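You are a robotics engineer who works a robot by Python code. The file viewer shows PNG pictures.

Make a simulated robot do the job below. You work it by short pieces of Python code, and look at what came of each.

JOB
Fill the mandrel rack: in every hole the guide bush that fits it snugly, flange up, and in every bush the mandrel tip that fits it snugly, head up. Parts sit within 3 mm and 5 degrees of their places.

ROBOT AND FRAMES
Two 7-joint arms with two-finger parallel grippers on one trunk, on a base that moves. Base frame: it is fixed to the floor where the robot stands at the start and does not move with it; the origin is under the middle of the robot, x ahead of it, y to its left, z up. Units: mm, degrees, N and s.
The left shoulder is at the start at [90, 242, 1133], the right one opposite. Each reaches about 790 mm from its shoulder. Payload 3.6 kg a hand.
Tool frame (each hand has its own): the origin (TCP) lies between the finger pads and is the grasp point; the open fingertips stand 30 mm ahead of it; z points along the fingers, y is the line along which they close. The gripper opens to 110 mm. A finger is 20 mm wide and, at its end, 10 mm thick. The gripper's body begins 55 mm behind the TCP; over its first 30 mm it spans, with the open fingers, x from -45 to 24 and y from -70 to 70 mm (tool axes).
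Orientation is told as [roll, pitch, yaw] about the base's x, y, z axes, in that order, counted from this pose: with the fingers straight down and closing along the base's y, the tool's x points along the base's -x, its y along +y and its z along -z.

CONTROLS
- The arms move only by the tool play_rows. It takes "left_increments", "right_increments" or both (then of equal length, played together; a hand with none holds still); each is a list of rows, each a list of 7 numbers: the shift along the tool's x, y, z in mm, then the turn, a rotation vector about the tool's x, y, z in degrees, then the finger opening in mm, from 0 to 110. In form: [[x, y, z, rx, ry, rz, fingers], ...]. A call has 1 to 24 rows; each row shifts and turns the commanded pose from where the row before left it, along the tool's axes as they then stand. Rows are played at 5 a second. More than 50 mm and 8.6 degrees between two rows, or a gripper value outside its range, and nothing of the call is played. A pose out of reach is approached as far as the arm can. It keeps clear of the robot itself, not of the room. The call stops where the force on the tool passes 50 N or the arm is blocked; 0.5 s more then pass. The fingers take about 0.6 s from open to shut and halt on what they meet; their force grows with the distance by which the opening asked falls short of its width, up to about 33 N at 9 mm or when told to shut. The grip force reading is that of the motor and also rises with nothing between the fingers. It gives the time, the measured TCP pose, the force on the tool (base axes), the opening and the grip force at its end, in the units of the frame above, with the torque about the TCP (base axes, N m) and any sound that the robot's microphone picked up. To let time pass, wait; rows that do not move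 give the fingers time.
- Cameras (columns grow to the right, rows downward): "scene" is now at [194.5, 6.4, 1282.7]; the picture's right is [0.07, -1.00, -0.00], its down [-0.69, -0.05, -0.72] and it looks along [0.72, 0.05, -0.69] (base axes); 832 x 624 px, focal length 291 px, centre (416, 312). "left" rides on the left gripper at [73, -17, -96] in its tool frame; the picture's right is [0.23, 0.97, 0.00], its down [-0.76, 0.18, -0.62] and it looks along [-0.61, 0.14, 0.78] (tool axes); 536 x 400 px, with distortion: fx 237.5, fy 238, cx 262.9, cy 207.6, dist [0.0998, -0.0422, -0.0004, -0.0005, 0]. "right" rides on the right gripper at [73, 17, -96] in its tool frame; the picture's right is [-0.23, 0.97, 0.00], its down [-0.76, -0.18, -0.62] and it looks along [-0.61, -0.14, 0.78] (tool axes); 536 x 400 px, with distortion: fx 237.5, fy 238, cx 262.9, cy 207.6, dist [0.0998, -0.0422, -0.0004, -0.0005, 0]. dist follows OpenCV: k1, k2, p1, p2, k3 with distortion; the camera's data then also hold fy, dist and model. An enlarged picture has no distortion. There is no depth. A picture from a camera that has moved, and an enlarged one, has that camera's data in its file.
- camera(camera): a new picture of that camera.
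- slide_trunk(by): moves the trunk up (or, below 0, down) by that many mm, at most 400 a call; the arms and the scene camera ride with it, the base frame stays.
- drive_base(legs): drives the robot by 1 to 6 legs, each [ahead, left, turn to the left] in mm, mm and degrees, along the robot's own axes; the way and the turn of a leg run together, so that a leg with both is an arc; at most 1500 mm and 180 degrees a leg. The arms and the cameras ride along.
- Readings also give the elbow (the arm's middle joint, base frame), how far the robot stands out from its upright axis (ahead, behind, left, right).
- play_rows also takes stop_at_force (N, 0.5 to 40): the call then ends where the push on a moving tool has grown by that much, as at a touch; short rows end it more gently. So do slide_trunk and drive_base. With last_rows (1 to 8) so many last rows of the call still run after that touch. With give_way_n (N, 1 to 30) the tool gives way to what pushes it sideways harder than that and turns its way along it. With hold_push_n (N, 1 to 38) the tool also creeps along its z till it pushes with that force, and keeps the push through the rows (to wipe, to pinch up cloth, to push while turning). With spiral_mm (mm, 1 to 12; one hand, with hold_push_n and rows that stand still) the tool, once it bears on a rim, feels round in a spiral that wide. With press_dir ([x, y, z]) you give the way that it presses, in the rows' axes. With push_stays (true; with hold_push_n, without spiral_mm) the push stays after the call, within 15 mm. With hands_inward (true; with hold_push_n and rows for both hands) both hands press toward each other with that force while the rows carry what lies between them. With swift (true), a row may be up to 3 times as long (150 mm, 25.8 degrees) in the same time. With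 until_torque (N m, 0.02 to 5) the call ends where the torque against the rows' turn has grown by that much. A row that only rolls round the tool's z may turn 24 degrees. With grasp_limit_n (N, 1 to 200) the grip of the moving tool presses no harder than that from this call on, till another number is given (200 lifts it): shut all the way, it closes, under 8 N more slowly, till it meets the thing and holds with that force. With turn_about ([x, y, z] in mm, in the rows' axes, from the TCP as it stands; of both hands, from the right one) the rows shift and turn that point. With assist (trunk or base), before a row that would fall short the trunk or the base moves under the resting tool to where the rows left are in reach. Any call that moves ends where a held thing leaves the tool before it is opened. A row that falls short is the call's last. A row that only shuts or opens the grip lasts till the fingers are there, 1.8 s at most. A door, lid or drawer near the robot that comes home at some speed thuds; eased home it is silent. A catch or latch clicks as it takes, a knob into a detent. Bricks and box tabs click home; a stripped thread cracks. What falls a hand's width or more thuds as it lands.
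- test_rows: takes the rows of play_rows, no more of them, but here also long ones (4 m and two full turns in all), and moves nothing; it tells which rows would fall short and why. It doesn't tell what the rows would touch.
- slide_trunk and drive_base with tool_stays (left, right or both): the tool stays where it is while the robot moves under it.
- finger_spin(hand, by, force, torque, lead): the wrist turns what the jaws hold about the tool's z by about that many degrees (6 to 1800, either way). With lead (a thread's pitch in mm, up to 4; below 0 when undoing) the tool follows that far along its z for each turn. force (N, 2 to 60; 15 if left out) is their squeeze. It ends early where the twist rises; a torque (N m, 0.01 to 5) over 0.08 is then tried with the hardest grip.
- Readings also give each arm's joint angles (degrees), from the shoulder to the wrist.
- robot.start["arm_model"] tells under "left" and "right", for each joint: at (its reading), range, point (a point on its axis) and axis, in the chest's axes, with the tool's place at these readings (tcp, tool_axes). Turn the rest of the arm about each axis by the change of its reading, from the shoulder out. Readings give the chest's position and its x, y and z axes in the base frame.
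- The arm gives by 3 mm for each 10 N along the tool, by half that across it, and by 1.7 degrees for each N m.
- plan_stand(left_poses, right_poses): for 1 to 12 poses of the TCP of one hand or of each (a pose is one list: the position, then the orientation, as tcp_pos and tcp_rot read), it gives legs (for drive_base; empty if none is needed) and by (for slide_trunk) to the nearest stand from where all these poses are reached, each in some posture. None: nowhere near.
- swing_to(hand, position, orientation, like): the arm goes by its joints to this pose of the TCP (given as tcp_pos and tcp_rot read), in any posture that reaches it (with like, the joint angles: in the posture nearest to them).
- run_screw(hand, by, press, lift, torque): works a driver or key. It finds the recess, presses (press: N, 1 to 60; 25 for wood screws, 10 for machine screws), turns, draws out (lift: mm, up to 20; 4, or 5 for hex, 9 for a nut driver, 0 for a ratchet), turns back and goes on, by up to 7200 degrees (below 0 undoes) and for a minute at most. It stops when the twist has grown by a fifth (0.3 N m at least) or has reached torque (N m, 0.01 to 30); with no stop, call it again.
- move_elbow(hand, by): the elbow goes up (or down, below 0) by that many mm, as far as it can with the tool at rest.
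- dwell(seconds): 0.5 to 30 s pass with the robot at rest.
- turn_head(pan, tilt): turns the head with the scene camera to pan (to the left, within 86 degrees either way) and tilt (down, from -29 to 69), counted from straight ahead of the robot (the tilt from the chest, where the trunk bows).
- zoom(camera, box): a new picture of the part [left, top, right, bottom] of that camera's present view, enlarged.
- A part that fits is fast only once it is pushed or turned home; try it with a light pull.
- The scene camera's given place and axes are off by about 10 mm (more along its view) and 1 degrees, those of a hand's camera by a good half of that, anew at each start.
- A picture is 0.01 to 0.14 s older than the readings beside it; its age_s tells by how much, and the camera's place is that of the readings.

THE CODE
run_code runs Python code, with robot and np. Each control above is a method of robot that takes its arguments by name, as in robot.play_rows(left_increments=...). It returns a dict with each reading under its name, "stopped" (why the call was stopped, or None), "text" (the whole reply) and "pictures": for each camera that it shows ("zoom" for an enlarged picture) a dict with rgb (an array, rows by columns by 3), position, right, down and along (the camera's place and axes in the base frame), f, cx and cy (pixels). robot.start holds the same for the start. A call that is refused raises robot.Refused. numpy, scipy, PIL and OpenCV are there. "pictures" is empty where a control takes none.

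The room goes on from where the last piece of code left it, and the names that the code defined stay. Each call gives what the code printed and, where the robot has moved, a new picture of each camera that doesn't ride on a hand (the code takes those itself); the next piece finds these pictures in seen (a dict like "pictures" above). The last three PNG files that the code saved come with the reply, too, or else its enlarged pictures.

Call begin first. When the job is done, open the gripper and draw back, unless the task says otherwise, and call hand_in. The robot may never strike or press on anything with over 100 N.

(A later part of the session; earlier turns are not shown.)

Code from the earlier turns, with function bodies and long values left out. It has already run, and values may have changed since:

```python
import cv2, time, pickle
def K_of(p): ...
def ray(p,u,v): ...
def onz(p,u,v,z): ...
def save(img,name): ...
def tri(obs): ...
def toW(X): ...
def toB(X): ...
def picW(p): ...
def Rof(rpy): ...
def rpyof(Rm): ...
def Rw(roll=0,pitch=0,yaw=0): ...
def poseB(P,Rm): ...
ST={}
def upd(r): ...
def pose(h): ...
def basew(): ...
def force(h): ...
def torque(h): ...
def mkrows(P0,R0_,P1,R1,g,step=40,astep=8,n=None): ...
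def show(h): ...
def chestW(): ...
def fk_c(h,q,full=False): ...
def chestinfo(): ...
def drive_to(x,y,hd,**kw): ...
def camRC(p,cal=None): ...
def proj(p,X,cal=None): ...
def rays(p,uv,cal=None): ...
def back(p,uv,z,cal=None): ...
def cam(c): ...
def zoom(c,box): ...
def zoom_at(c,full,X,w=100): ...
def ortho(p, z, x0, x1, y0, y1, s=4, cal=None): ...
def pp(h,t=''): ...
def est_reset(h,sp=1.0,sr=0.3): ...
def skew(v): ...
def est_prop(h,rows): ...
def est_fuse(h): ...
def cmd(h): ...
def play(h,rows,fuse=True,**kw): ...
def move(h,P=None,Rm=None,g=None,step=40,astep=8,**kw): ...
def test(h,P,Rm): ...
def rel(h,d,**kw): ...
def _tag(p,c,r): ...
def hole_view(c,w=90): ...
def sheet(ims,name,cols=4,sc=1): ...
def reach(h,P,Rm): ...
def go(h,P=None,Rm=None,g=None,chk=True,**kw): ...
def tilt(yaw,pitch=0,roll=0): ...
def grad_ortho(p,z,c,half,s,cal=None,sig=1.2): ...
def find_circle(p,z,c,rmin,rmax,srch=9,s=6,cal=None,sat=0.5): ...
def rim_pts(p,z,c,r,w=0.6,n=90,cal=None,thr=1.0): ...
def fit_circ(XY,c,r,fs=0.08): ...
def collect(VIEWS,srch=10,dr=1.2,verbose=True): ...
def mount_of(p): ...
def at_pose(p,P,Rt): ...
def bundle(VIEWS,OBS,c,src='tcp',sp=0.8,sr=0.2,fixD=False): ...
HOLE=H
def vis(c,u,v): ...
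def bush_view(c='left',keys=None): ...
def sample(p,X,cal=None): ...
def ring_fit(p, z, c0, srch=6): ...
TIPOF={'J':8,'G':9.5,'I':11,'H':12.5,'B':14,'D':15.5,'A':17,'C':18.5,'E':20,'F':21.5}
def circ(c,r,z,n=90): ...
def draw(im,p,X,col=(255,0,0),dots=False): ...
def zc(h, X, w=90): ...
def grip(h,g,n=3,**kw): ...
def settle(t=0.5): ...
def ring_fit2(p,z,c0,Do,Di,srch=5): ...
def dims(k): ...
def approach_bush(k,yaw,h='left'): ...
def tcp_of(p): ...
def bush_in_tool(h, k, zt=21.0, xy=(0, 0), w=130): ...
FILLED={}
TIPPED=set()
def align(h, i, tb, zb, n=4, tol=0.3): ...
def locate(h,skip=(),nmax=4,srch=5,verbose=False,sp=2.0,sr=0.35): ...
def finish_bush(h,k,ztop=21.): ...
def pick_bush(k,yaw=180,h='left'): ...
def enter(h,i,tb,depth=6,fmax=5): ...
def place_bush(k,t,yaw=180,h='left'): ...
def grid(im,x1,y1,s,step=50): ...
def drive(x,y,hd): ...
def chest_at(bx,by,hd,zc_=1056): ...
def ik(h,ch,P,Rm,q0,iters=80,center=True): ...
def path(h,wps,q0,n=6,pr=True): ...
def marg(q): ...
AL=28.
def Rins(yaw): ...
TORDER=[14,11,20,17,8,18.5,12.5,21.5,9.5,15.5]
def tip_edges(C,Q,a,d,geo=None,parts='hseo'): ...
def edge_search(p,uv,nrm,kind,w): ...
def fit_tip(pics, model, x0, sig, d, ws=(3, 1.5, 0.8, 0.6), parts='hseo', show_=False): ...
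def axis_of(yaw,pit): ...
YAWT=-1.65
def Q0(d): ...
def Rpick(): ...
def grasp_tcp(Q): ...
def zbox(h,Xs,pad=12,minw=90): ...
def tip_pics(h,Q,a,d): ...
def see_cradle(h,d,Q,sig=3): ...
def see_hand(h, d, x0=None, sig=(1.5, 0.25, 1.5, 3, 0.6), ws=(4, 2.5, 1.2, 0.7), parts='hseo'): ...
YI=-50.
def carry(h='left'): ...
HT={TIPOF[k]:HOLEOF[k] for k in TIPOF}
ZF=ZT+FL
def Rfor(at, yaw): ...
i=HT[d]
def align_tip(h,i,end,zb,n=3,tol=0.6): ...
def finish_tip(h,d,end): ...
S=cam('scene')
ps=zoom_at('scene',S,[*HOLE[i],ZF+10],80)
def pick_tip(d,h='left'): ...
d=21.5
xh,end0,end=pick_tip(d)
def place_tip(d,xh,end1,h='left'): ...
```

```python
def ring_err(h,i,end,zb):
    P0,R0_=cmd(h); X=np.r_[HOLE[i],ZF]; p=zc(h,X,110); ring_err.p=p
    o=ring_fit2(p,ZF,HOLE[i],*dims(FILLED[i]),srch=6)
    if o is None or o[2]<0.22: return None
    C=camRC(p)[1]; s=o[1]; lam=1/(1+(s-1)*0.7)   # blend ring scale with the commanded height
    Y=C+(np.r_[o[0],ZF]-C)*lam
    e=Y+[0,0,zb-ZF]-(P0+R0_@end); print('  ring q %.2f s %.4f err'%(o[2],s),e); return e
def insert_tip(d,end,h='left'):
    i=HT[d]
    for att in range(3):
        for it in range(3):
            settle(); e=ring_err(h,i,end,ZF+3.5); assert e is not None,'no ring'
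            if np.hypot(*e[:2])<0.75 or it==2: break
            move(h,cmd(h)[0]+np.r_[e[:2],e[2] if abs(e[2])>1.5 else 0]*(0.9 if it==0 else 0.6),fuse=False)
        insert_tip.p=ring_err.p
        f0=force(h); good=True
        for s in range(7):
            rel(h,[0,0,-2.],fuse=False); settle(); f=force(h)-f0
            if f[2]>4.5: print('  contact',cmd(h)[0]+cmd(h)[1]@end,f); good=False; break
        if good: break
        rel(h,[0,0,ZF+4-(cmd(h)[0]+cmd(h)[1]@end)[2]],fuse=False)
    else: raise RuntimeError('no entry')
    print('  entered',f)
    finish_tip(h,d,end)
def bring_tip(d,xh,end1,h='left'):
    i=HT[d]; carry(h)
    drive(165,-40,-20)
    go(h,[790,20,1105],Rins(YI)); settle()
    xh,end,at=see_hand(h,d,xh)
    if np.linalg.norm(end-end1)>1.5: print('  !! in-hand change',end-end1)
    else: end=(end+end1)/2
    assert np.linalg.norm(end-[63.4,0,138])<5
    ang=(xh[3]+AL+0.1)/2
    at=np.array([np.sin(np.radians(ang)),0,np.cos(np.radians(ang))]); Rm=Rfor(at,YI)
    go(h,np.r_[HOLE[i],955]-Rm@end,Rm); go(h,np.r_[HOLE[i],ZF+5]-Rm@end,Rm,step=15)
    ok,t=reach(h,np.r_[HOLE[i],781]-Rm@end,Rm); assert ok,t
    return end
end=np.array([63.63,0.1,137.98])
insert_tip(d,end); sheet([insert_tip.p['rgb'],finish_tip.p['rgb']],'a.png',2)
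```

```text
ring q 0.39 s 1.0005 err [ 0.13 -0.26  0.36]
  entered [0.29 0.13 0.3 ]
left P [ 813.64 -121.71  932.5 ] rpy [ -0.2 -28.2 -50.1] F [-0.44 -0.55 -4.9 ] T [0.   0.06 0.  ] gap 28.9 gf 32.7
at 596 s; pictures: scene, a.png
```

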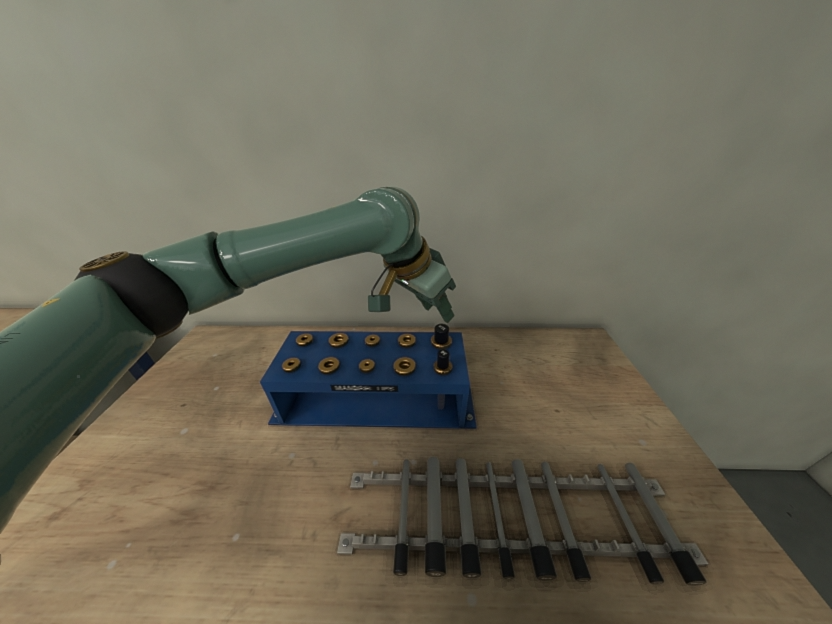

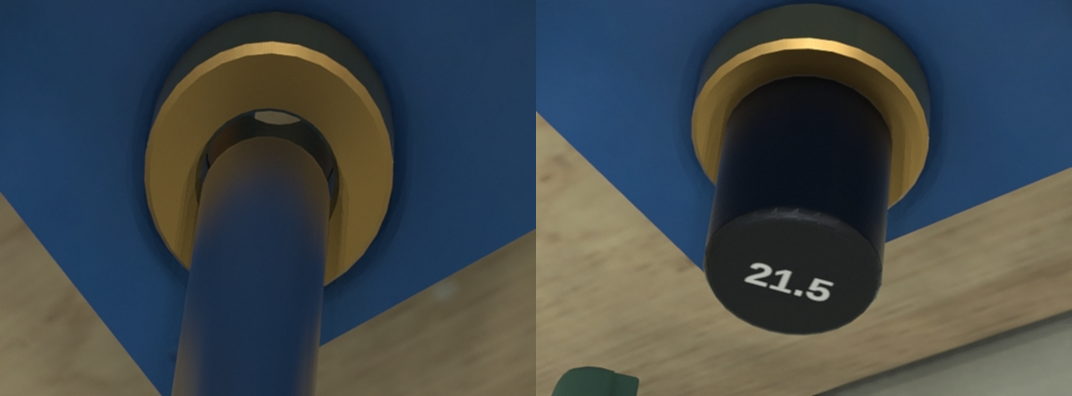

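```python
def Q0(d):
    j=TORDER.index(d)-1; return np.array([484.3,-53.0,778+d/2])+j*47.2*np.array([np.sin(np.radians(YAWT)),-np.cos(np.radians(YAWT)),0])
def do_tip(d):
    global end,xh
    xh,end0,end=pick_tip(d); end=bring_tip(d,xh,end); insert_tip(d,end)
    return [pick_tip.ims[1],insert_tip.p['rgb'],finish_tip.p['rgb']]
d=15.5; sheet(do_tip(d),'a.png',3)
```

```text
drive None [-195.2 -488.8  -18.8]
  tip 15.5 [ 473.28 -429.75  785.9    -1.27    0.21] {'h': 9, 's': 59, 'e': 10, 'o': 10, 'n': 11}
  tip 15.5 [ 472.27 -429.6   785.24   -1.25    0.02] {'h': 7, 's': 62, 'e': 13, 'o': 7, 'n': 9}
  off [-1.09  0.31 -0.19] [-0.03 -0.45  0.71]
left P [ 472.09 -429.83  795.1 ] rpy [  0.2  61.9 178.5] F [1.29 0.38 1.6 ] T [-0.01 -0.05 -0.02] gap 22.6 gf 33.0
  in hand 15.5 [-1.62  0.26 18.53 28.41 -0.37] {'h': 0, 's': 61, 'e': 13, 'o': 11, 'n': 10} end [ 62.61  -0.61 137.27]
left P [ 473.82 -428.89  824.4 ] rpy [  0.   62.1 178.4] F [-0.22 -0.35 -2.2 ] T [-0.01  0.14  0.03] gap 22.6 gf 33.4
  in hand 15.5 [-1.78  0.2  18.76 28.48 -0.25] {'h': 1, 's': 69, 'e': 13, 'o': 13, 'n': 12} end [ 62.59  -0.39 137.42]
[111.2, 56.3, -75.6, 97.4, 124.2, -100.9, 42.5] [ 230.1  -120.42 1163.5 ]
drive None [164.5  -44.57 -20.3 ]
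  in hand 15.5 [-1.65  0.02 18.46 28.34 -0.1 ] {'h': 5, 's': 54, 'e': 9, 'o': 13, 'n': 12} end [ 62.43  -0.22 137.29]
  ring q 0.47 s 1.0009 err [-0.13  0.67 -1.3 ]
  entered [-0.94 -0.61  0.3 ]
left P [815.06 -49.6  931.1 ] rpy [ -0.5 -28.6 -50. ] F [ 0.64 -4.48 -1.6 ] T [-0.13  0.05 -0.03] gap 22.6 gf 32.9
at 651 s; pictures: scene, a.png
```

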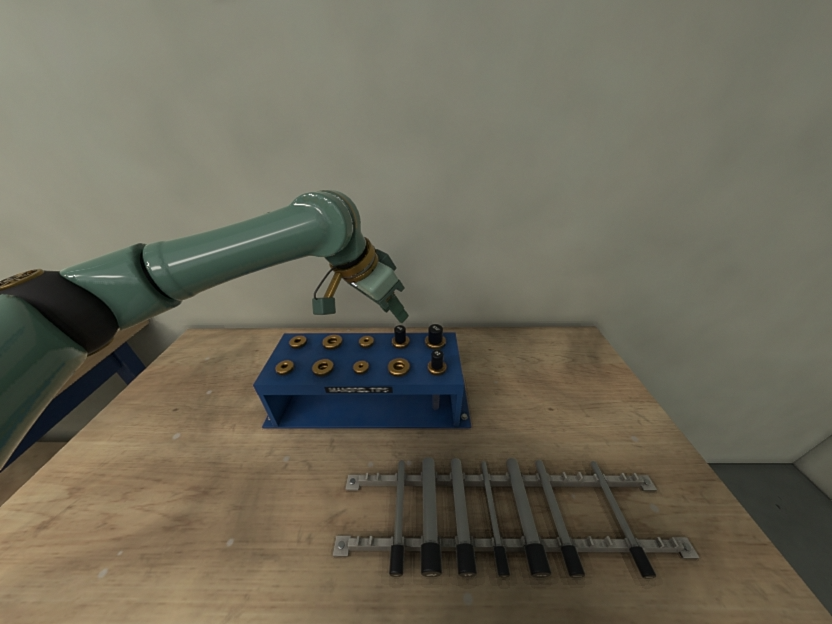

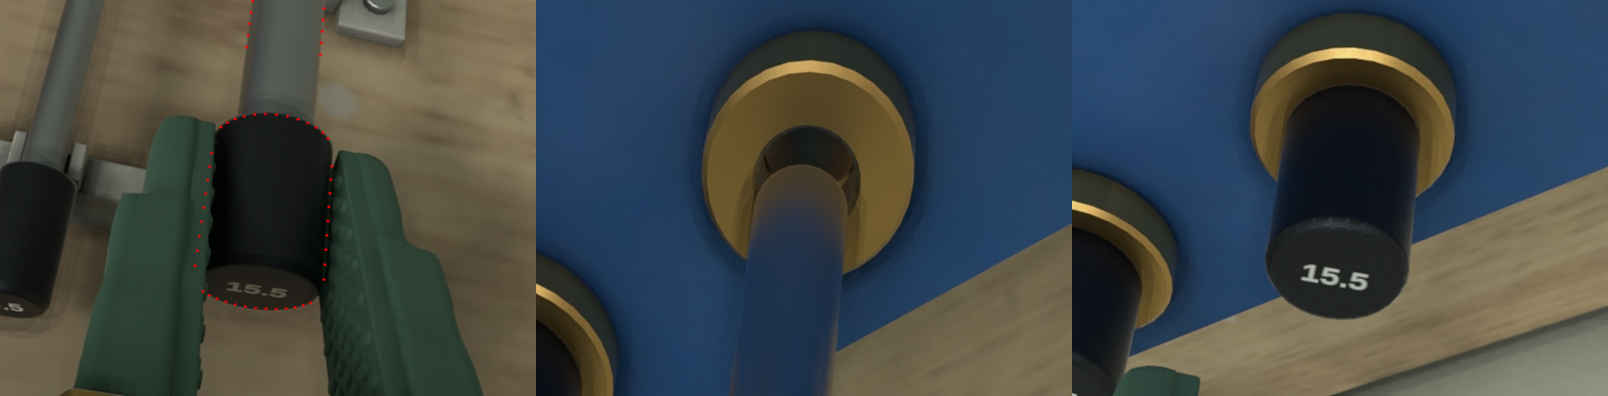

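```python
ims=[]
for d in (20,9.5): ims+=do_tip(d)
sheet(ims,'a.png',3)
```

```text
drive None [-192.86 -153.26  -20.1 ]
  tip 20 [ 483.32 -100.67  787.68   -1.57    0.03] {'h': 9, 's': 62, 'e': 13, 'o': 9, 'n': 11}
  tip 20 [482.77 -99.93 787.85  -1.57   0.06] {'h': 8, 's': 55, 'e': 13, 'o': 9, 'n': 11}
  off [-0.4   0.79  0.34] [ 0.83 -0.94  0.39]
left P [ 482.55 -101.62  796.6 ] rpy [  0.2  61.9 178.5] F [-0.38  1.57  0.  ] T [0.   0.08 0.08] gap 27.5 gf 33.0
  in hand 20 [-0.12  0.24 18.36 28.3  -0.49] {'h': 0, 's': 55, 'e': 13, 'o': 12, 'n': 12} end [ 63.89  -0.92 137.21]
left P [ 483.48 -101.01  824.8 ] rpy [  0.2  62.  178.5] F [-0.14  0.   -4.2 ] T [ 0.01  0.3  -0.02] gap 27.5 gf 33.5
  in hand 20 [-0.19  0.23 18.43 28.44 -0.45] {'h': 0, 's': 63, 'e': 13, 'o': 13, 'n': 13} end [ 64.1   -0.84 137.14]
[110.6, 57.6, -75.0, 98.3, 123.6, -101.1, 43.6] [ 237.45  210.36 1163.7 ]
drive None [159.86 -34.67 -20.2 ]
  in hand 20 [-0.01  0.2  18.05 28.2  -0.34] {'h': 0, 's': 54, 'e': 11, 'o': 12, 'n': 12} end [ 63.78  -0.6  137.02]
  ring q 0.42 s 0.9955 err [ 0.88  0.23 -2.13]
  ring q 0.49 s 0.9984 err [-0.61  0.03  0.21]
  entered [-2.03  0.7   0.1 ]
left P [744.97 -51.21 933.4 ] rpy [ -0.1 -28.1 -50. ] F [-3.53  0.11 -2.7 ] T [ 0.03  0.2  -0.04] gap 27.4 gf 33.1
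drive None [-196.89 -427.98  -20.8 ]
  tip 9.5 [ 474.14 -381.84  782.36   -1.73   -0.02] {'h': 4, 's': 47, 'e': 13, 'o': 11, 'n': 9}
  tip 9.5 [ 475.34 -381.31  782.21   -1.48   -0.02] {'h': 5, 's': 60, 'e': 13, 'o': 11, 'n': 10}
  off [1.25 0.86 0.03] [-0.43 -1.23 -0.17]
  tip 9.5 [ 474.66 -382.29  782.37   -1.5     0.02] {'h': 9, 's': 60, 'e': 13, 'o': 12, 'n': 10}
  off [-0.43 -0.8   0.03] [0.07 0.59 0.13]
left P [ 474.13 -382.92  790.9 ] rpy [  0.   62.3 178.6] F [ 0.2  -0.36  0.  ] T [-0.01 -0.04  0.01] gap 16.5 gf 32.6
  in hand 9.5 [-0.55  0.21 18.05 28.12 -0.25] {'h': 0, 's': 57, 'e': 13, 'o': 13, 'n': 9} end [ 63.09  -0.39 137.11]
left P [ 473.43 -382.61  820.6 ] rpy [  0.   61.9 178.5] F [-0.07  0.07 -1.8 ] T [0.04 0.06 0.06] gap 16.5 gf 33.0
  in hand 9.5 [-0.48  0.21 17.97 28.1  -0.25] {'h': 0, 's': 63, 'e': 13, 'o': 13, 'n': 11} end [ 63.11  -0.37 137.05]
[110.9, 57.5, -75.3, 98.1, 123.8, -101.3, 43.9] [ 238.37  -68.9  1165.  ]
drive None [170.78 -40.46 -20.5 ]
  in hand 9.5 [-0.35  0.08 17.67 28.01 -0.16] {'h': 0, 's': 51, 'e': 10, 'o': 13, 'n': 9} end [ 63.05  -0.31 136.86]
  ring q 0.57 s 0.9960 err [-2.14 -0.86 -2.26]
  ring q 0.51 s 0.9975 err [-0.27  0.04 -0.  ]
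  entered [0.16 0.7  1.2 ]
left P [816.38  17.22 931.6 ] rpy [  0.4 -28.  -50.1] F [ 4.57  1.27 -0.5 ] T [ 0.07 -0.13  0.04] gap 16.5 gf 32.7
at 758 s; pictures: scene, a.png
```

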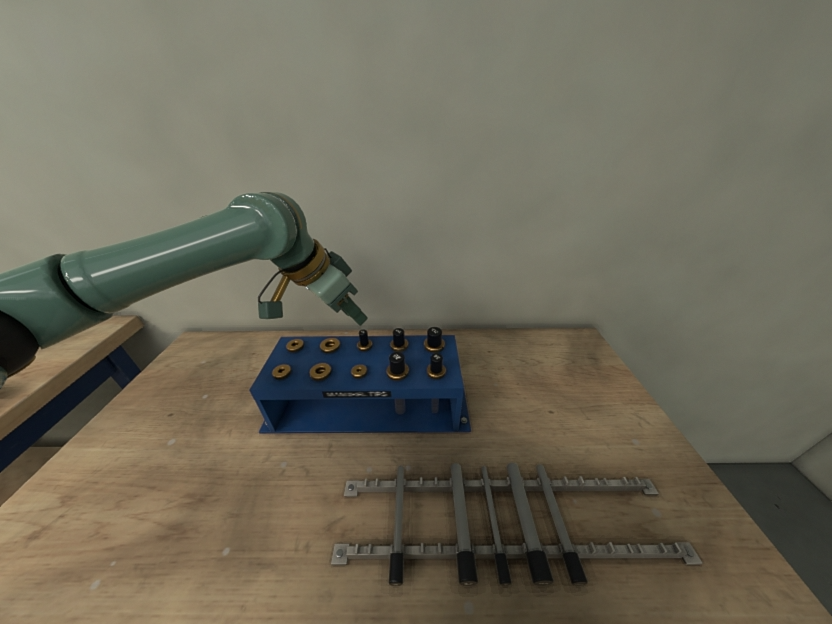

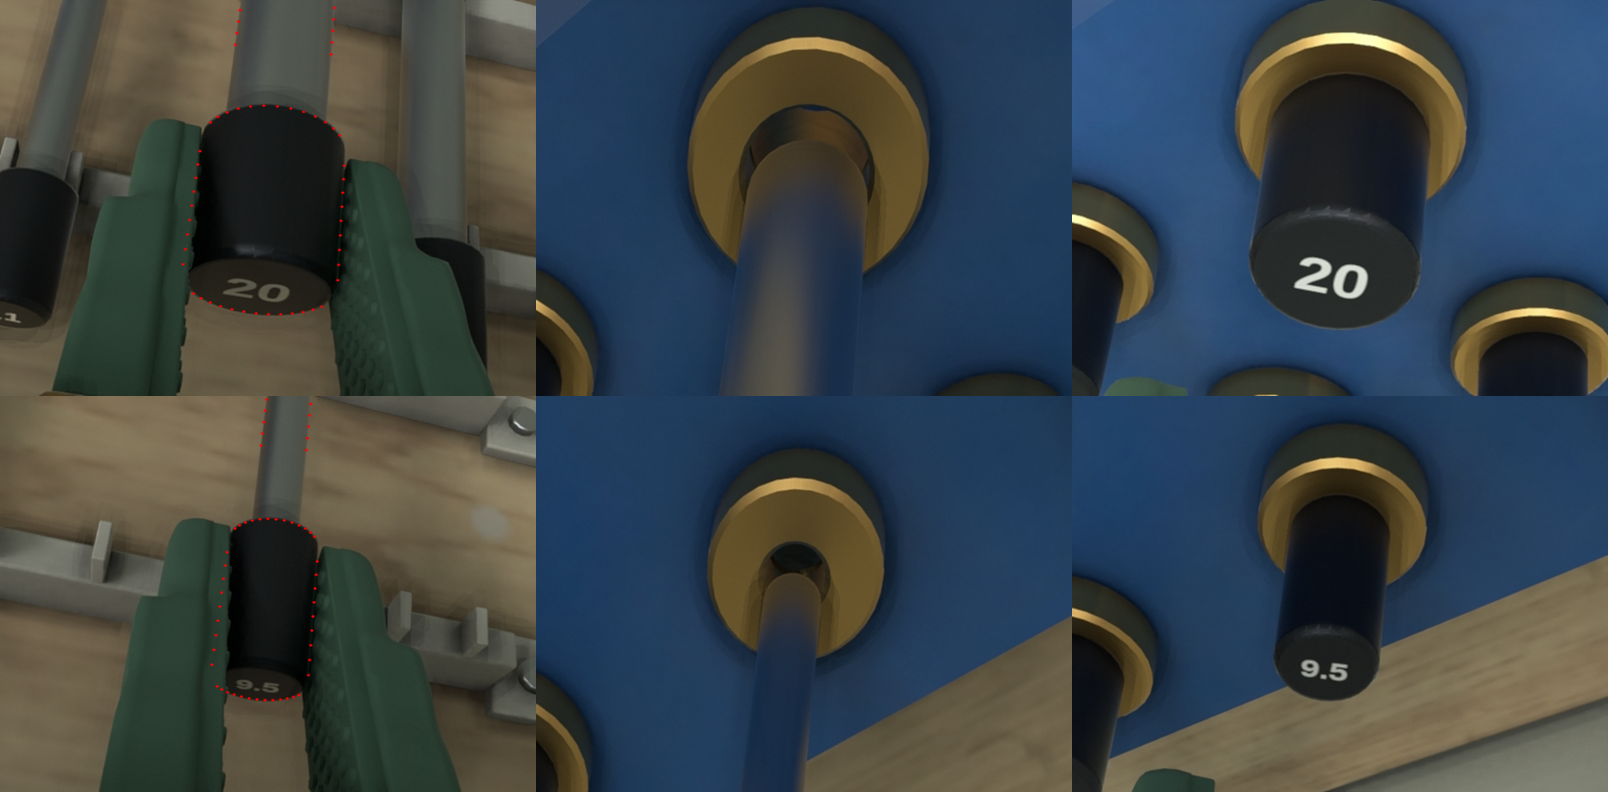

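```python
ims=[]
for d in (8,18.5): ims+=do_tip(d)
sheet(ims,'a.png',3)
```

```text
drive None [-200.12 -242.52  -20.3 ]
  tip 8 [ 481.22 -194.13  782.29   -2.01    0.22] {'h': 5, 's': 65, 'e': 4, 'o': 12, 'n': 11}
Traceback (most recent call last):
  File "code69", line 3, in <module>
    for d in (8,18.5): ims+=do_tip(d)
                            ~~~~~~^^^
  File "code67", line 6, in do_tip
    xh,end0,end=pick_tip(d); end=bring_tip(d,xh,end); insert_tip(d,end)
                ~~~~~~~~^^^
  File "code64", line 11, in pick_tip
    assert good['s']>25 and good['e']>6 and np.abs(x[:2]-Q[:2]).max()<5,'tip not found'
           ^^^^^^^^^^^^^^^^^^^^^^^^^^^^^^^^^^^^^^^^^^^^^^^^^^^^^^^^^^^^
AssertionError: tip not found
at 771 s; pictures: scene, 1551_zoom.png, 1552_zoom.png
```

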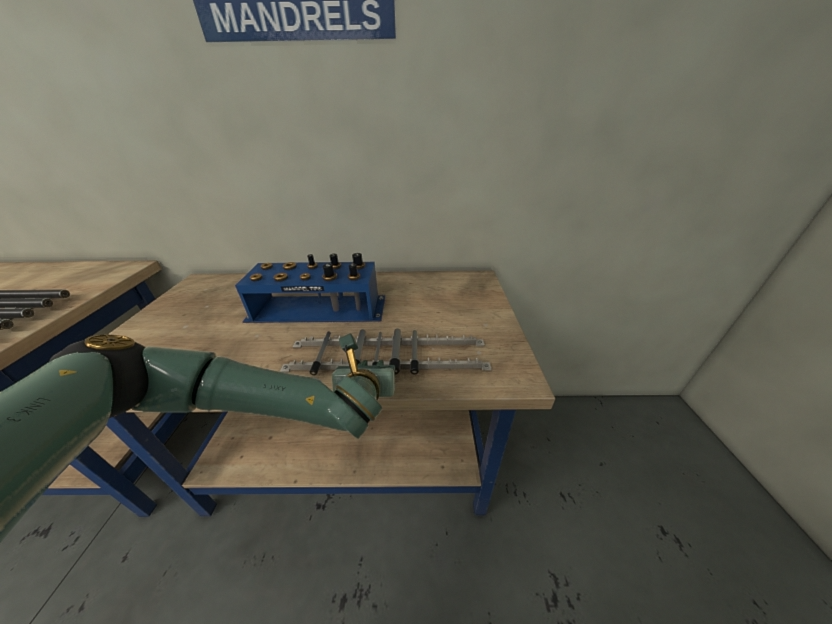

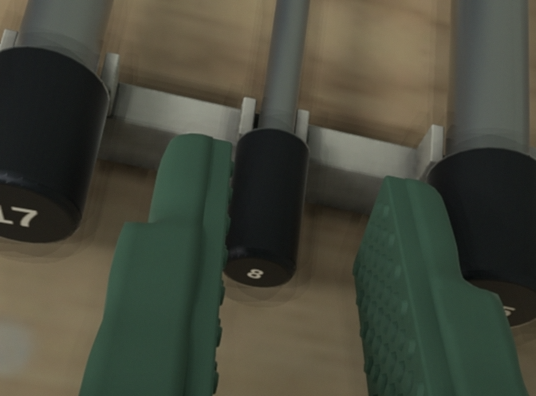

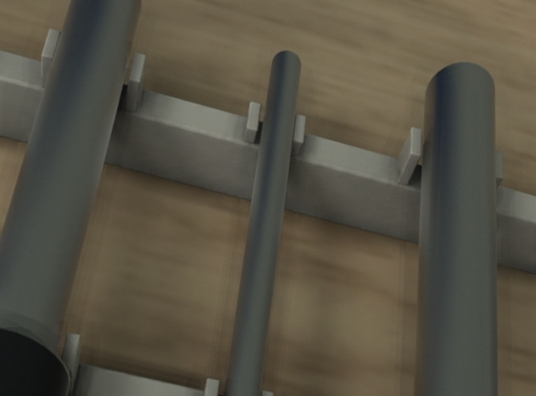

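```python
def pick_tip(d,h='left',resume=False):
    Q=Q0(d); y=Q[1]
    P=cmd(h)[0]
    if not resume:
        if basew()[0]>0:
            go(h,[P[0]-10,P[1]+10,1030]); go(h,[780,10,1100],Rins(YI))
        drive(-200,y-50,-20)
        go(h,[430,y,930],Rpick(),g=d+8+9,astep=7)
    G=grasp_tcp(Q); go(h,G+[-25,0,35],Rpick(),step=25); settle()
    x,good=see_cradle(h,d,Q); pick_tip.ims=fit_tip.ims[:1]
    assert good['s']>25 and good['e']+good['o']+good['n']>16 and np.abs(x[:2]-Q[:2]).max()<5,'tip not found'
    Q=np.r_[x[:2],Q[2]]
    r=go(h,grasp_tcp(Q),Rpick(),step=10,stop_at_force=6); settle(); assert not r['stopped'],'touched'
    for it in range(2):
        x,good=see_cradle(h,d,Q); Q=np.r_[x[:2],Q[2]]; e=grasp_tcp(Q)-cmd(h)[0]; print('  off',e,pose(h)[0]-cmd(h)[0])
        if abs(e[1])<0.8 and abs(e[0])<1.5: break
        rel(h,e*[0.7,0.7,0],fuse=False); settle()
    f0=force(h); grip(h,0,4,grasp_limit_n=200); settle(); show(h)
    assert abs(ST[h+'_finger_gap']-(d+7.2))<1.2,'gap'
    xh,end0,at=see_hand(h,d)
    rel(h,[0,0,30],step=10); settle(); show(h)
    xh,end,at=see_hand(h,d,xh); pick_tip.ims+=fit_tip.ims
    return xh,end0,end
def do_tip(d,resume=False):
    global end,xh
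    xh,end0,end=pick_tip(d,resume=resume); end=bring_tip(d,xh,end); insert_tip(d,end)
    return [pick_tip.ims[1],insert_tip.p['rgb'],finish_tip.p['rgb']]
d=8; ims=do_tip(d,resume=True)
d=18.5; ims+=do_tip(d)
sheet(ims,'a.png',3)
```

```text
tip 8 [ 480.5  -194.67  782.1    -2.01    0.18] {'h': 5, 's': 62, 'e': 13, 'o': 10, 'n': 11}
  tip 8 [ 480.62 -195.21  781.98   -1.7     0.15] {'h': 9, 's': 56, 'e': 13, 'o': 9, 'n': 10}
  off [ 0.33 -0.45 -0.08] [-0.24 -1.01  0.07]
left P [ 479.41 -194.55  791.4 ] rpy [ -0.7  61.7 177.9] F [-0.09 -0.49  0.4 ] T [0.01 0.04 0.02] gap 15.0 gf 33.0
  in hand 8 [-0.53  0.13 19.21 28.58  0.25] {'h': 0, 's': 63, 'e': 13, 'o': 13, 'n': 9} end [ 64.06   0.73 137.75]
left P [ 478.89 -195.59  819.8 ] rpy [ -0.6  62.1 177.9] F [ 0.22  0.35 -1.3 ] T [ 0.    0.06 -0.02] gap 15.0 gf 32.5
  in hand 8 [-0.49  0.16 19.11 28.56  0.2 ] {'h': 0, 's': 70, 'e': 13, 'o': 13, 'n': 9} end [ 64.05   0.62 137.68]
[109.3, 57.2, -73.3, 97.2, 123.5, -102.6, 43.5] [ 234.83  113.38 1162.7 ]
drive None [164.45 -48.32 -20.  ]
  in hand 8 [-0.22  0.05 18.65 28.4   0.12] {'h': 1, 's': 41, 'e': 4, 'o': 13, 'n': 10} end [ 64.     0.34 137.4 ]
  ring q 0.57 s 1.0019 err [ 0.13 -0.52 -1.31]
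  entered [-1.33  0.4   0.  ]
left P [744.03  20.34 931.8 ] rpy [  0.  -28.4 -50.1] F [ 1.26 -0.46  2.6 ] T [-0.03 -0.03  0.02] gap 15.0 gf 33.0
drive None [-197.04 -288.46  -19.4 ]
  tip 18.5 [ 478.82 -242.43  787.07   -1.61    0.16] {'h': 9, 's': 56, 'e': 11, 'o': 9, 'n': 11}
  tip 18.5 [ 479.29 -241.9   787.53   -1.57    0.2 ] {'h': 6, 's': 59, 'e': 1, 'o': 13, 'n': 12}
  off [ 0.49  0.58 -0.08] [-0.08 -0.08  0.31]
left P [ 478.45 -241.    795.  ] rpy [ -0.3  62.  178. ] F [ 0.52  2.96 -0.2 ] T [0.04 0.1  0.1 ] gap 25.8 gf 32.8
  in hand 18.5 [ 0.02  0.07 18.16 28.31 -0.09] {'h': 0, 's': 54, 'e': 13, 'o': 13, 'n': 11} end [ 64.04  -0.14 137.02]
left P [ 477.53 -243.23  826.6 ] rpy [ -0.2  61.8 177.8] F [-0.35  0.22 -2.9 ] T [ 0.03  0.27 -0.03] gap 25.8 gf 32.9
  in hand 18.5 [ 0.02  0.18 18.19 28.29 -0.14] {'h': 0, 's': 65, 'e': 13, 'o': 13, 'n': 13} end [ 64.01  -0.15 137.07]
[110.5, 55.6, -74.8, 96.4, 123.4, -101.4, 42.9] [ 232.83   72.27 1162.2 ]
drive None [158.3  -43.53 -20.  ]
  in hand 18.5 [ 0.21  0.16 17.81 28.21 -0.12] {'h': 0, 's': 59, 'e': 11, 'o': 13, 'n': 12} end [ 64.03  -0.13 136.78]
EST reset left [-2.16  5.45  0.97  0.12  0.1  -0.1 ]
  ring q 0.49 s 1.0021 err [-0.5   1.51 -1.16]
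  ring q 0.49 s 1.0008 err [-0.44  0.71 -1.36]
  ring q 0.48 s 1.0047 err [-0.25  0.9  -0.79]
  entered [-0.66  1.44  0.  ]
left P [820.68  86.55 930.3 ] rpy [  0.1 -28.1 -49.7] F [-2.04  2.61 -1.6 ] T [0.12 0.1  0.  ] gap 25.7 gf 32.9
at 865 s; pictures: scene, a.png
```

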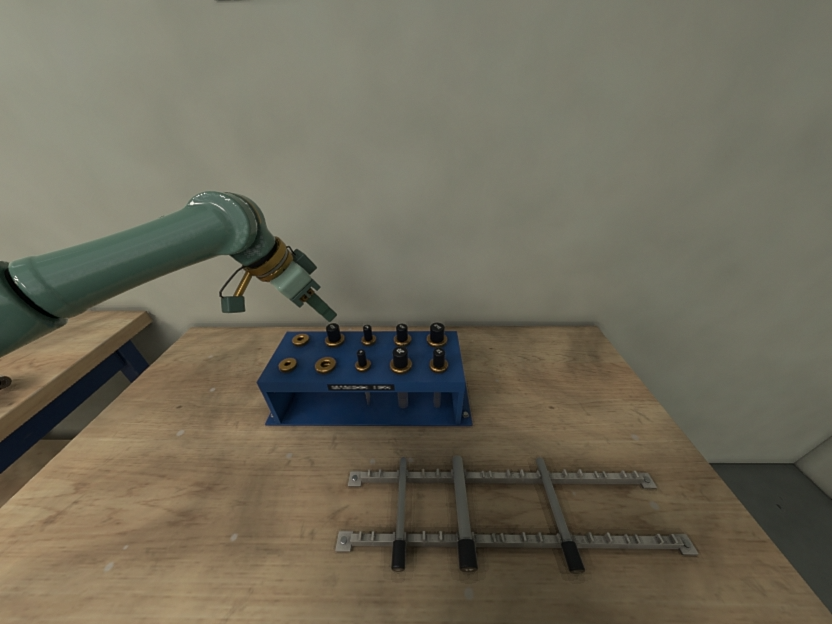

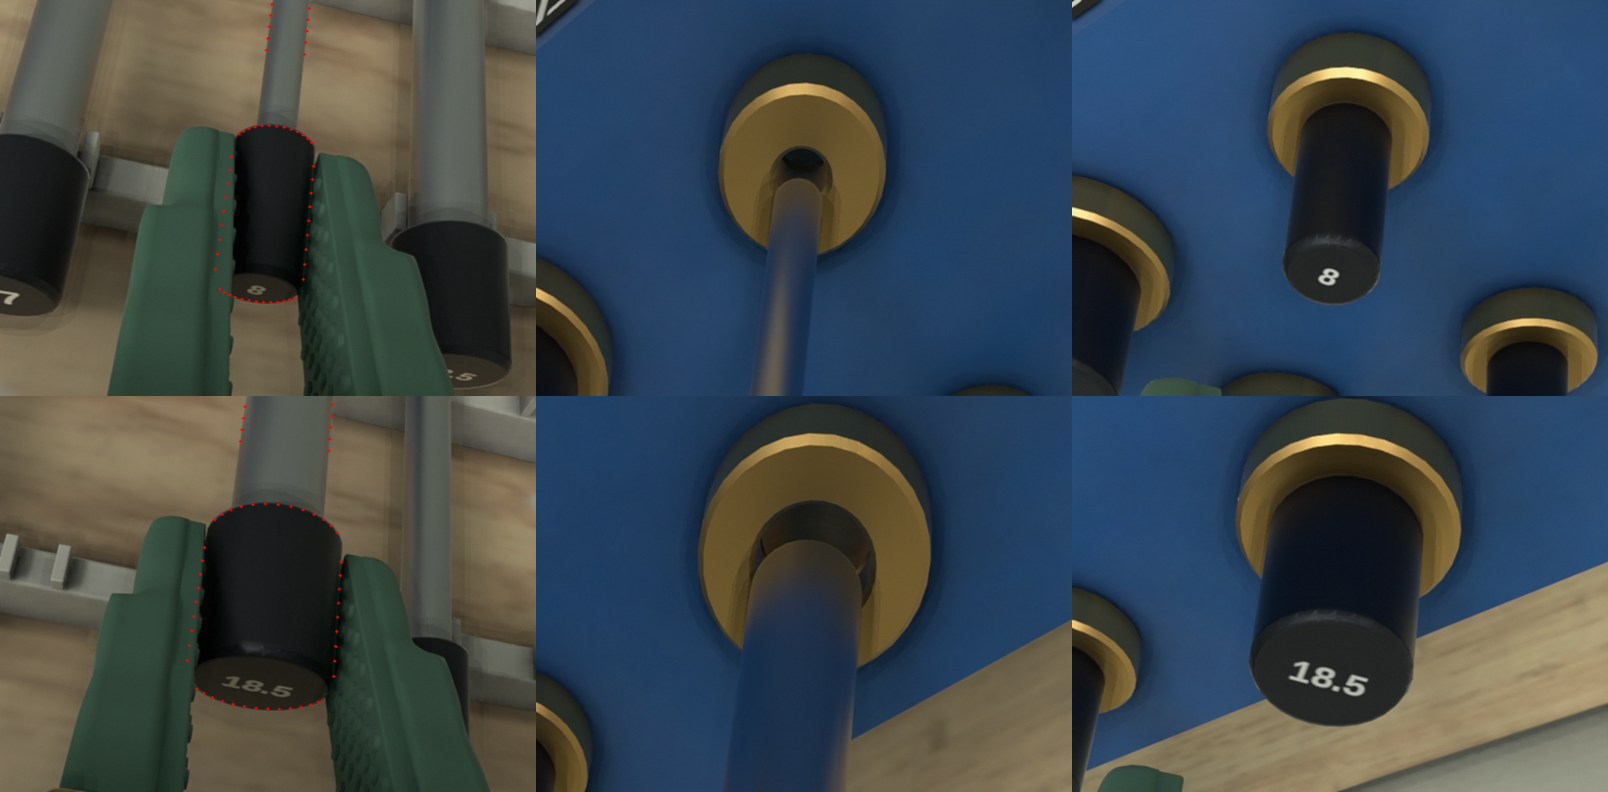

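```python
ims=[]
for d in (17,12.5): ims+=do_tip(d)
sheet(ims,'a.png',3)
```

```text
drive None [-194.55 -193.67  -19.7 ]
  tip 17 [ 482.3  -148.24  786.51   -1.7     0.16] {'h': 9, 's': 57, 'e': 13, 'o': 10, 'n': 11}
  tip 17 [ 482.39 -146.28  785.76   -1.77   -0.01] {'h': 6, 's': 48, 'e': 13, 'o': 9, 'n': 10}
  off [ 0.17  2.44 -0.23] [-0.38 -1.62  1.22]
  tip 17 [ 481.55 -146.42  785.77   -1.74   -0.02] {'h': 6, 's': 50, 'e': 13, 'o': 9, 'n': 10}
  off [-0.78  0.58 -0.23] [-1.53 -0.04  1.52]
left P [ 479.34 -147.29  796.3 ] rpy [ -0.5  61.9 178. ] F [0.65 0.33 1.1 ] T [-0.   -0.06  0.05] gap 24.6 gf 33.3
  in hand 17 [-1.32  0.17 18.9  28.32 -0.3 ] {'h': 0, 's': 50, 'e': 13, 'o': 13, 'n': 11} end [ 62.73  -0.53 137.74]
left P [ 481.16 -145.58  824.9 ] rpy [ -0.4  62.1 177.9] F [ 0.01  0.42 -3.  ] T [0.01 0.19 0.  ] gap 24.6 gf 32.9
  in hand 17 [-1.4   0.11 19.04 28.53 -0.22] {'h': 1, 's': 57, 'e': 13, 'o': 13, 'n': 12} end [ 63.07  -0.42 137.65]
[110.8, 57.0, -74.9, 98.5, 123.7, -101.6, 44.1] [ 239.29  169.7  1167.  ]
drive None [171.77 -53.93 -20.8 ]
  in hand 17 [-1.31  0.04 18.82 28.28 -0.08] {'h': 3, 's': 58, 'e': 11, 'o': 13, 'n': 12} end [ 62.65  -0.14 137.7 ]
  ring q 0.55 s 0.9979 err [-0.61  0.55 -1.71]
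  ring q 0.52 s 0.9978 err [-0.43 -0.3  -0.18]
  entered [-2.92 -0.69  0.3 ]
left P [746.87  90.22 932.7 ] rpy [  0.  -28.4 -50.1] F [-1.69  0.34 -4.  ] T [ 0.03  0.08 -0.02] gap 24.6 gf 33.4
drive None [-192.51 -344.71  -19.2 ]
  tip 12.5 [ 477.26 -287.75  784.36   -1.77    0.17] {'h': 9, 's': 50, 'e': 8, 'o': 10, 'n': 11}
  tip 12.5 [ 476.91 -288.96  783.86   -1.54    0.09] {'h': 5, 's': 54, 'e': 13, 'o': 10, 'n': 10}
  off [-0.33 -1.21 -0.19] [0.08 0.38 1.21]
  tip 12.5 [ 476.48 -289.71  784.16   -1.54    0.17] {'h': 4, 's': 58, 'e': 13, 'o': 11, 'n': 10}
  off [-0.53 -1.11 -0.19] [0.66 1.01 0.51]
left P [ 475.52 -289.01  793.  ] rpy [ -0.4  62.  178.2] F [-1.39  0.75  2.  ] T [0.   0.   0.05] gap 19.7 gf 32.5
  in hand 12.5 [-0.34  0.15 18.93 28.48  0.15] {'h': 0, 's': 50, 'e': 13, 'o': 13, 'n': 10} end [ 64.05   0.49 137.59]
left P [ 477.14 -289.42  821.9 ] rpy [ -0.2  61.9 178.1] F [ 0.42 -0.15 -1.5 ] T [ 0.05  0.13 -0.02] gap 19.7 gf 33.3
  in hand 12.5 [-0.2   0.18 18.7  28.4   0.09] {'h': 0, 's': 62, 'e': 13, 'o': 13, 'n': 11} end [ 64.02   0.4  137.45]
[111.1, 56.9, -75.3, 98.0, 124.3, -101.3, 42.7] [ 232.52   19.58 1163.5 ]
drive None [169.84 -39.01 -20.5 ]
  in hand 12.5 [-0.02  0.07 18.37 28.32  0.08] {'h': 0, 's': 48, 'e': 8, 'o': 13, 'n': 11} end [ 64.02   0.26 137.21]
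  ring q 0.43 s 1.0021 err [ 0.48  0.08 -0.85]
  entered [-1.48  2.31  0.9 ]
left P [821.28 157.49 931.4 ] rpy [  0.3 -28.6 -50.1] F [-0.04  3.11 -0.2 ] T [ 0.13 -0.    0.01] gap 19.7 gf 33.1
at 976 s; pictures: scene, a.png
```

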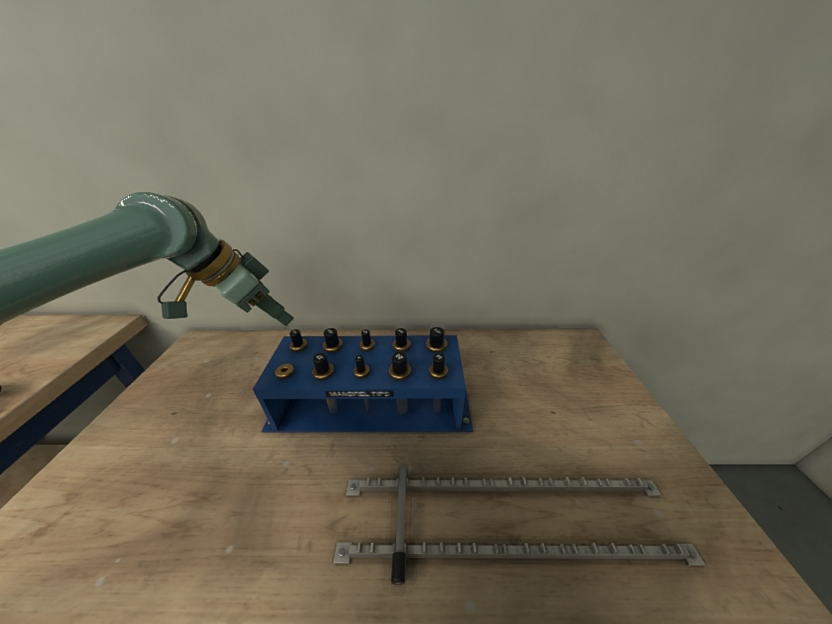

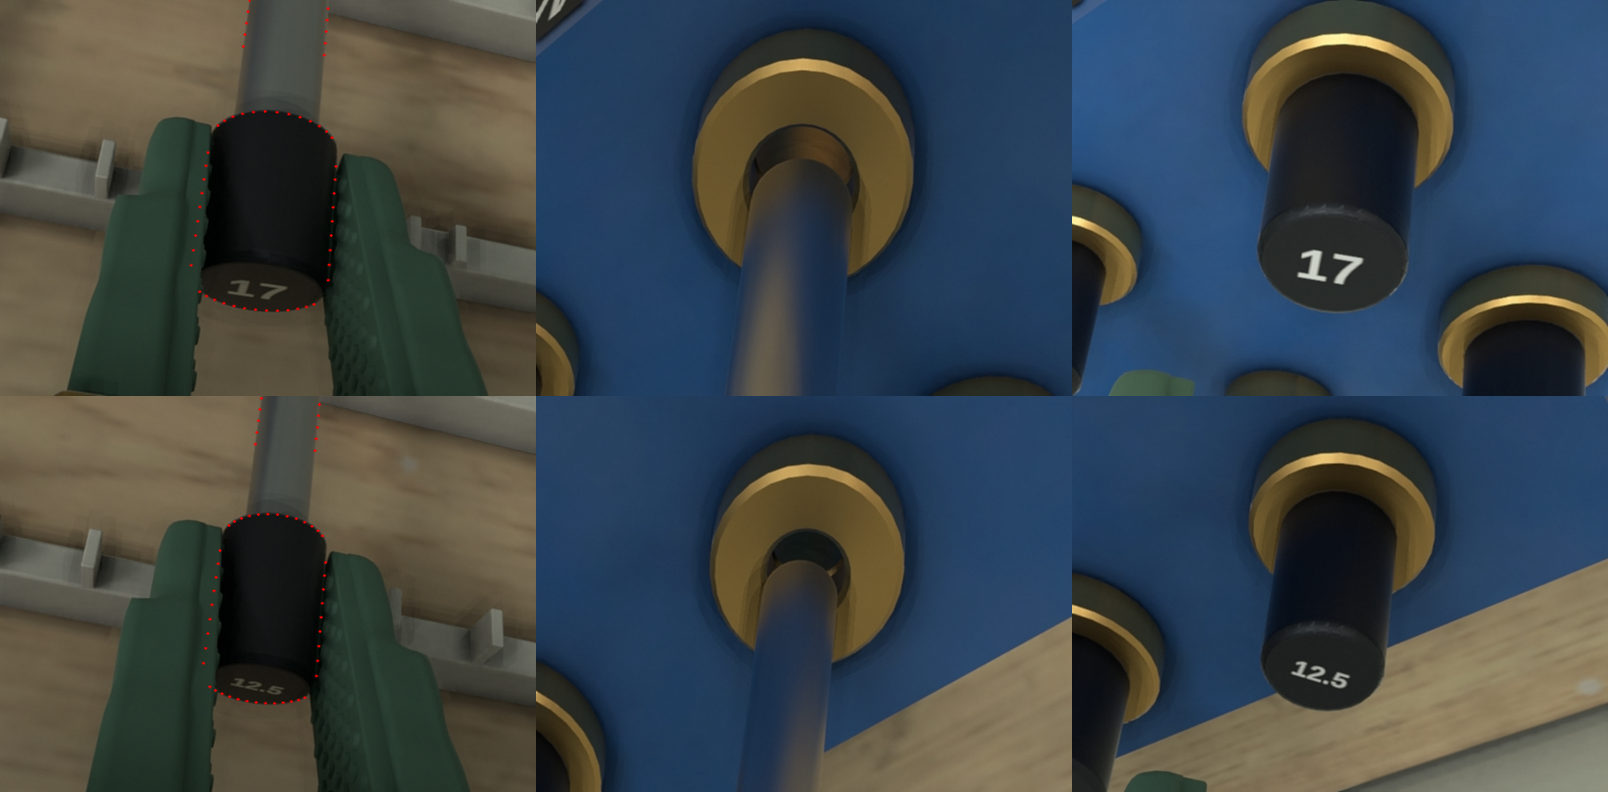

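```python
d=11; ims=do_tip(d); sheet(ims,'a.png',3)
```

```text
drive None [-185.89 -116.12  -20.4 ]
  tip 11 [484.44 -54.57 783.02  -1.64  -0.05] {'h': 9, 's': 62, 'e': 13, 'o': 8, 'n': 9}
  tip 11 [483.7  -54.03 783.14  -1.73   0.01] {'h': 7, 's': 59, 'e': 13, 'o': 11, 'n': 10}
  off [-1.23  0.81 -0.16] [ 1.85 -1.42  0.69]
  tip 11 [484.32 -54.38 782.93  -1.73  -0.05] {'h': 6, 's': 55, 'e': 13, 'o': 11, 'n': 10}
  off [ 0.25 -0.11 -0.16] [ 1.26 -0.74  0.49]
left P [484.23 -54.62 792.6 ] rpy [  0.   62.3 178.5] F [ 0.11 -0.85  0.3 ] T [0.   0.04 0.05] gap 18.1 gf 33.1
  in hand 11 [-1.03  0.22 19.15 28.14  0.06] {'h': 0, 's': 59, 'e': 13, 'o': 12, 'n': 9} end [ 62.64   0.36 138.2 ]
left P [484.27 -53.63 823.  ] rpy [ -0.1  62.1 178.5] F [-0.06  0.21 -1.2 ] T [-0.    0.08  0.04] gap 18.1 gf 33.3
  in hand 11 [-1.06  0.22 19.2  28.24  0.02] {'h': 0, 's': 60, 'e': 13, 'o': 13, 'n': 11} end [ 62.82   0.28 138.13]
[112.1, 60.1, -76.3, 102.0, 124.8, -100.9, 44.8] [ 240.51  262.62 1166.7 ]
drive None [165.7  -33.29 -20.1 ]
  in hand 11 [-0.93 -0.   18.85 28.12  0.15] {'h': 1, 's': 49, 'e': 6, 'o': 13, 'n': 11} end [ 62.71   0.34 137.92]
  ring q 0.48 s 0.9990 err [ 1.71  1.14 -1.77]
  ring q 0.52 s 1.0006 err [-0.5  -0.62  0.05]
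  ring q 0.52 s 1.0005 err [-0.42 -0.57  0.04]
  entered [-2.24  0.64  0.3 ]
left P [749.69 162.01 932.3 ] rpy [  0.1 -28.  -50.2] F [-0.87 -0.82 -1.8 ] T [-0.02  0.06 -0.02] gap 18.1 gf 32.6
at 1031 s; pictures: scene, a.png
```

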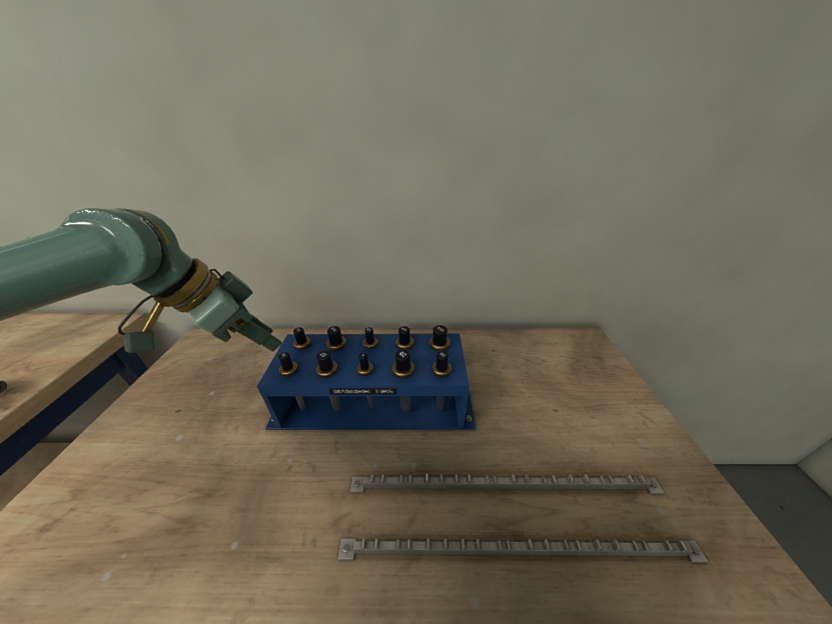

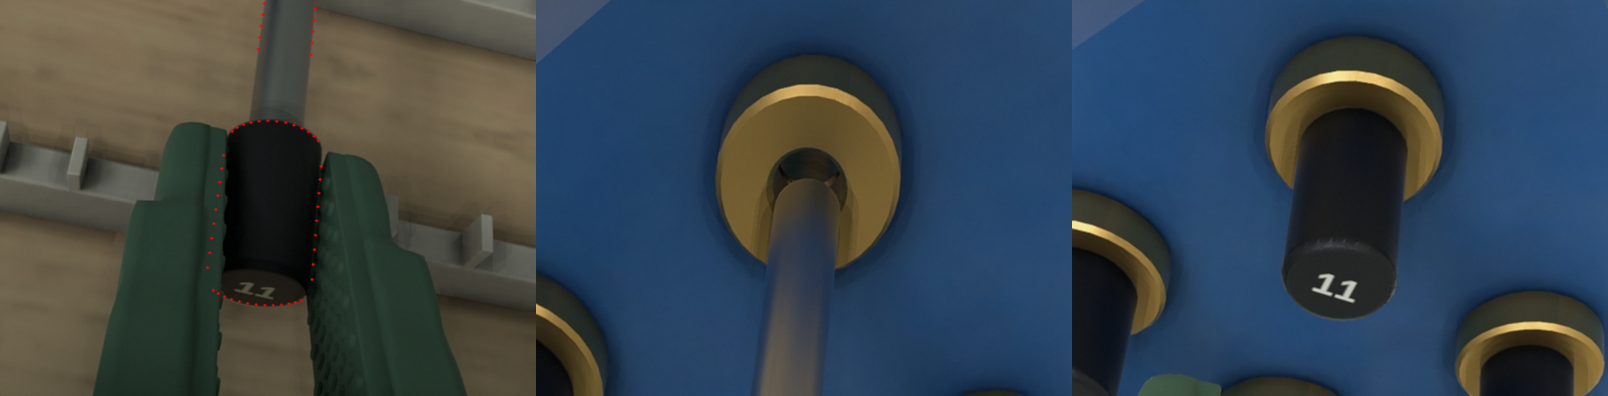

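```python
P=cmd('left')[0]; go('left',[P[0]-20,P[1]+20,1040],g=110)
drive(-50,-40,-20)
go('left',[620,10,950],Rw(0,-48,0)); settle(); show('left')
ims=[]
for grp in ([0,5,1,6],[2,7],[3,8,4,9]):
    p=zbox('left',[[*(HOLE[i]+[0,s]),z] for i in grp for s,z in((22,888),(-22,935))],pad=6,minw=120)
    ims.append(p['rgb'])
sheet(ims,'a.png',3,1.15)
# heights of heads and flanges against the model
ov=[]
for grp in ([0,5],[1,6],[2,7],[3,8],[4,9]):
    p=zbox('left',[[*(HOLE[i]+[0,s]),z] for i in grp for s,z in((22,888),(-22,935))],pad=4,minw=90); im=p['rgb'].copy()
    for i in grp:
        t=TIPOF[FILLED[i]]; draw(im,p,circ(HOLE[i],t/2+3,930,24),(255,0,0),True); draw(im,p,circ(HOLE[i],t/2+9,900,24),(0,255,0),True)
    ov.append(im)
sheet(ov,'b.png',3,1.15)
```

```text
drive None [-49.02 -40.41 -19.9 ]
left P [619.74   9.25 950.5 ] rpy [ -0.4 -48.1   0.4] F [0.3 0.7 0. ] T [ 0.01  0.02 -0.02] gap 110.0 gf 0.0
at 1037 s; pictures: scene, a.png, b.png
```

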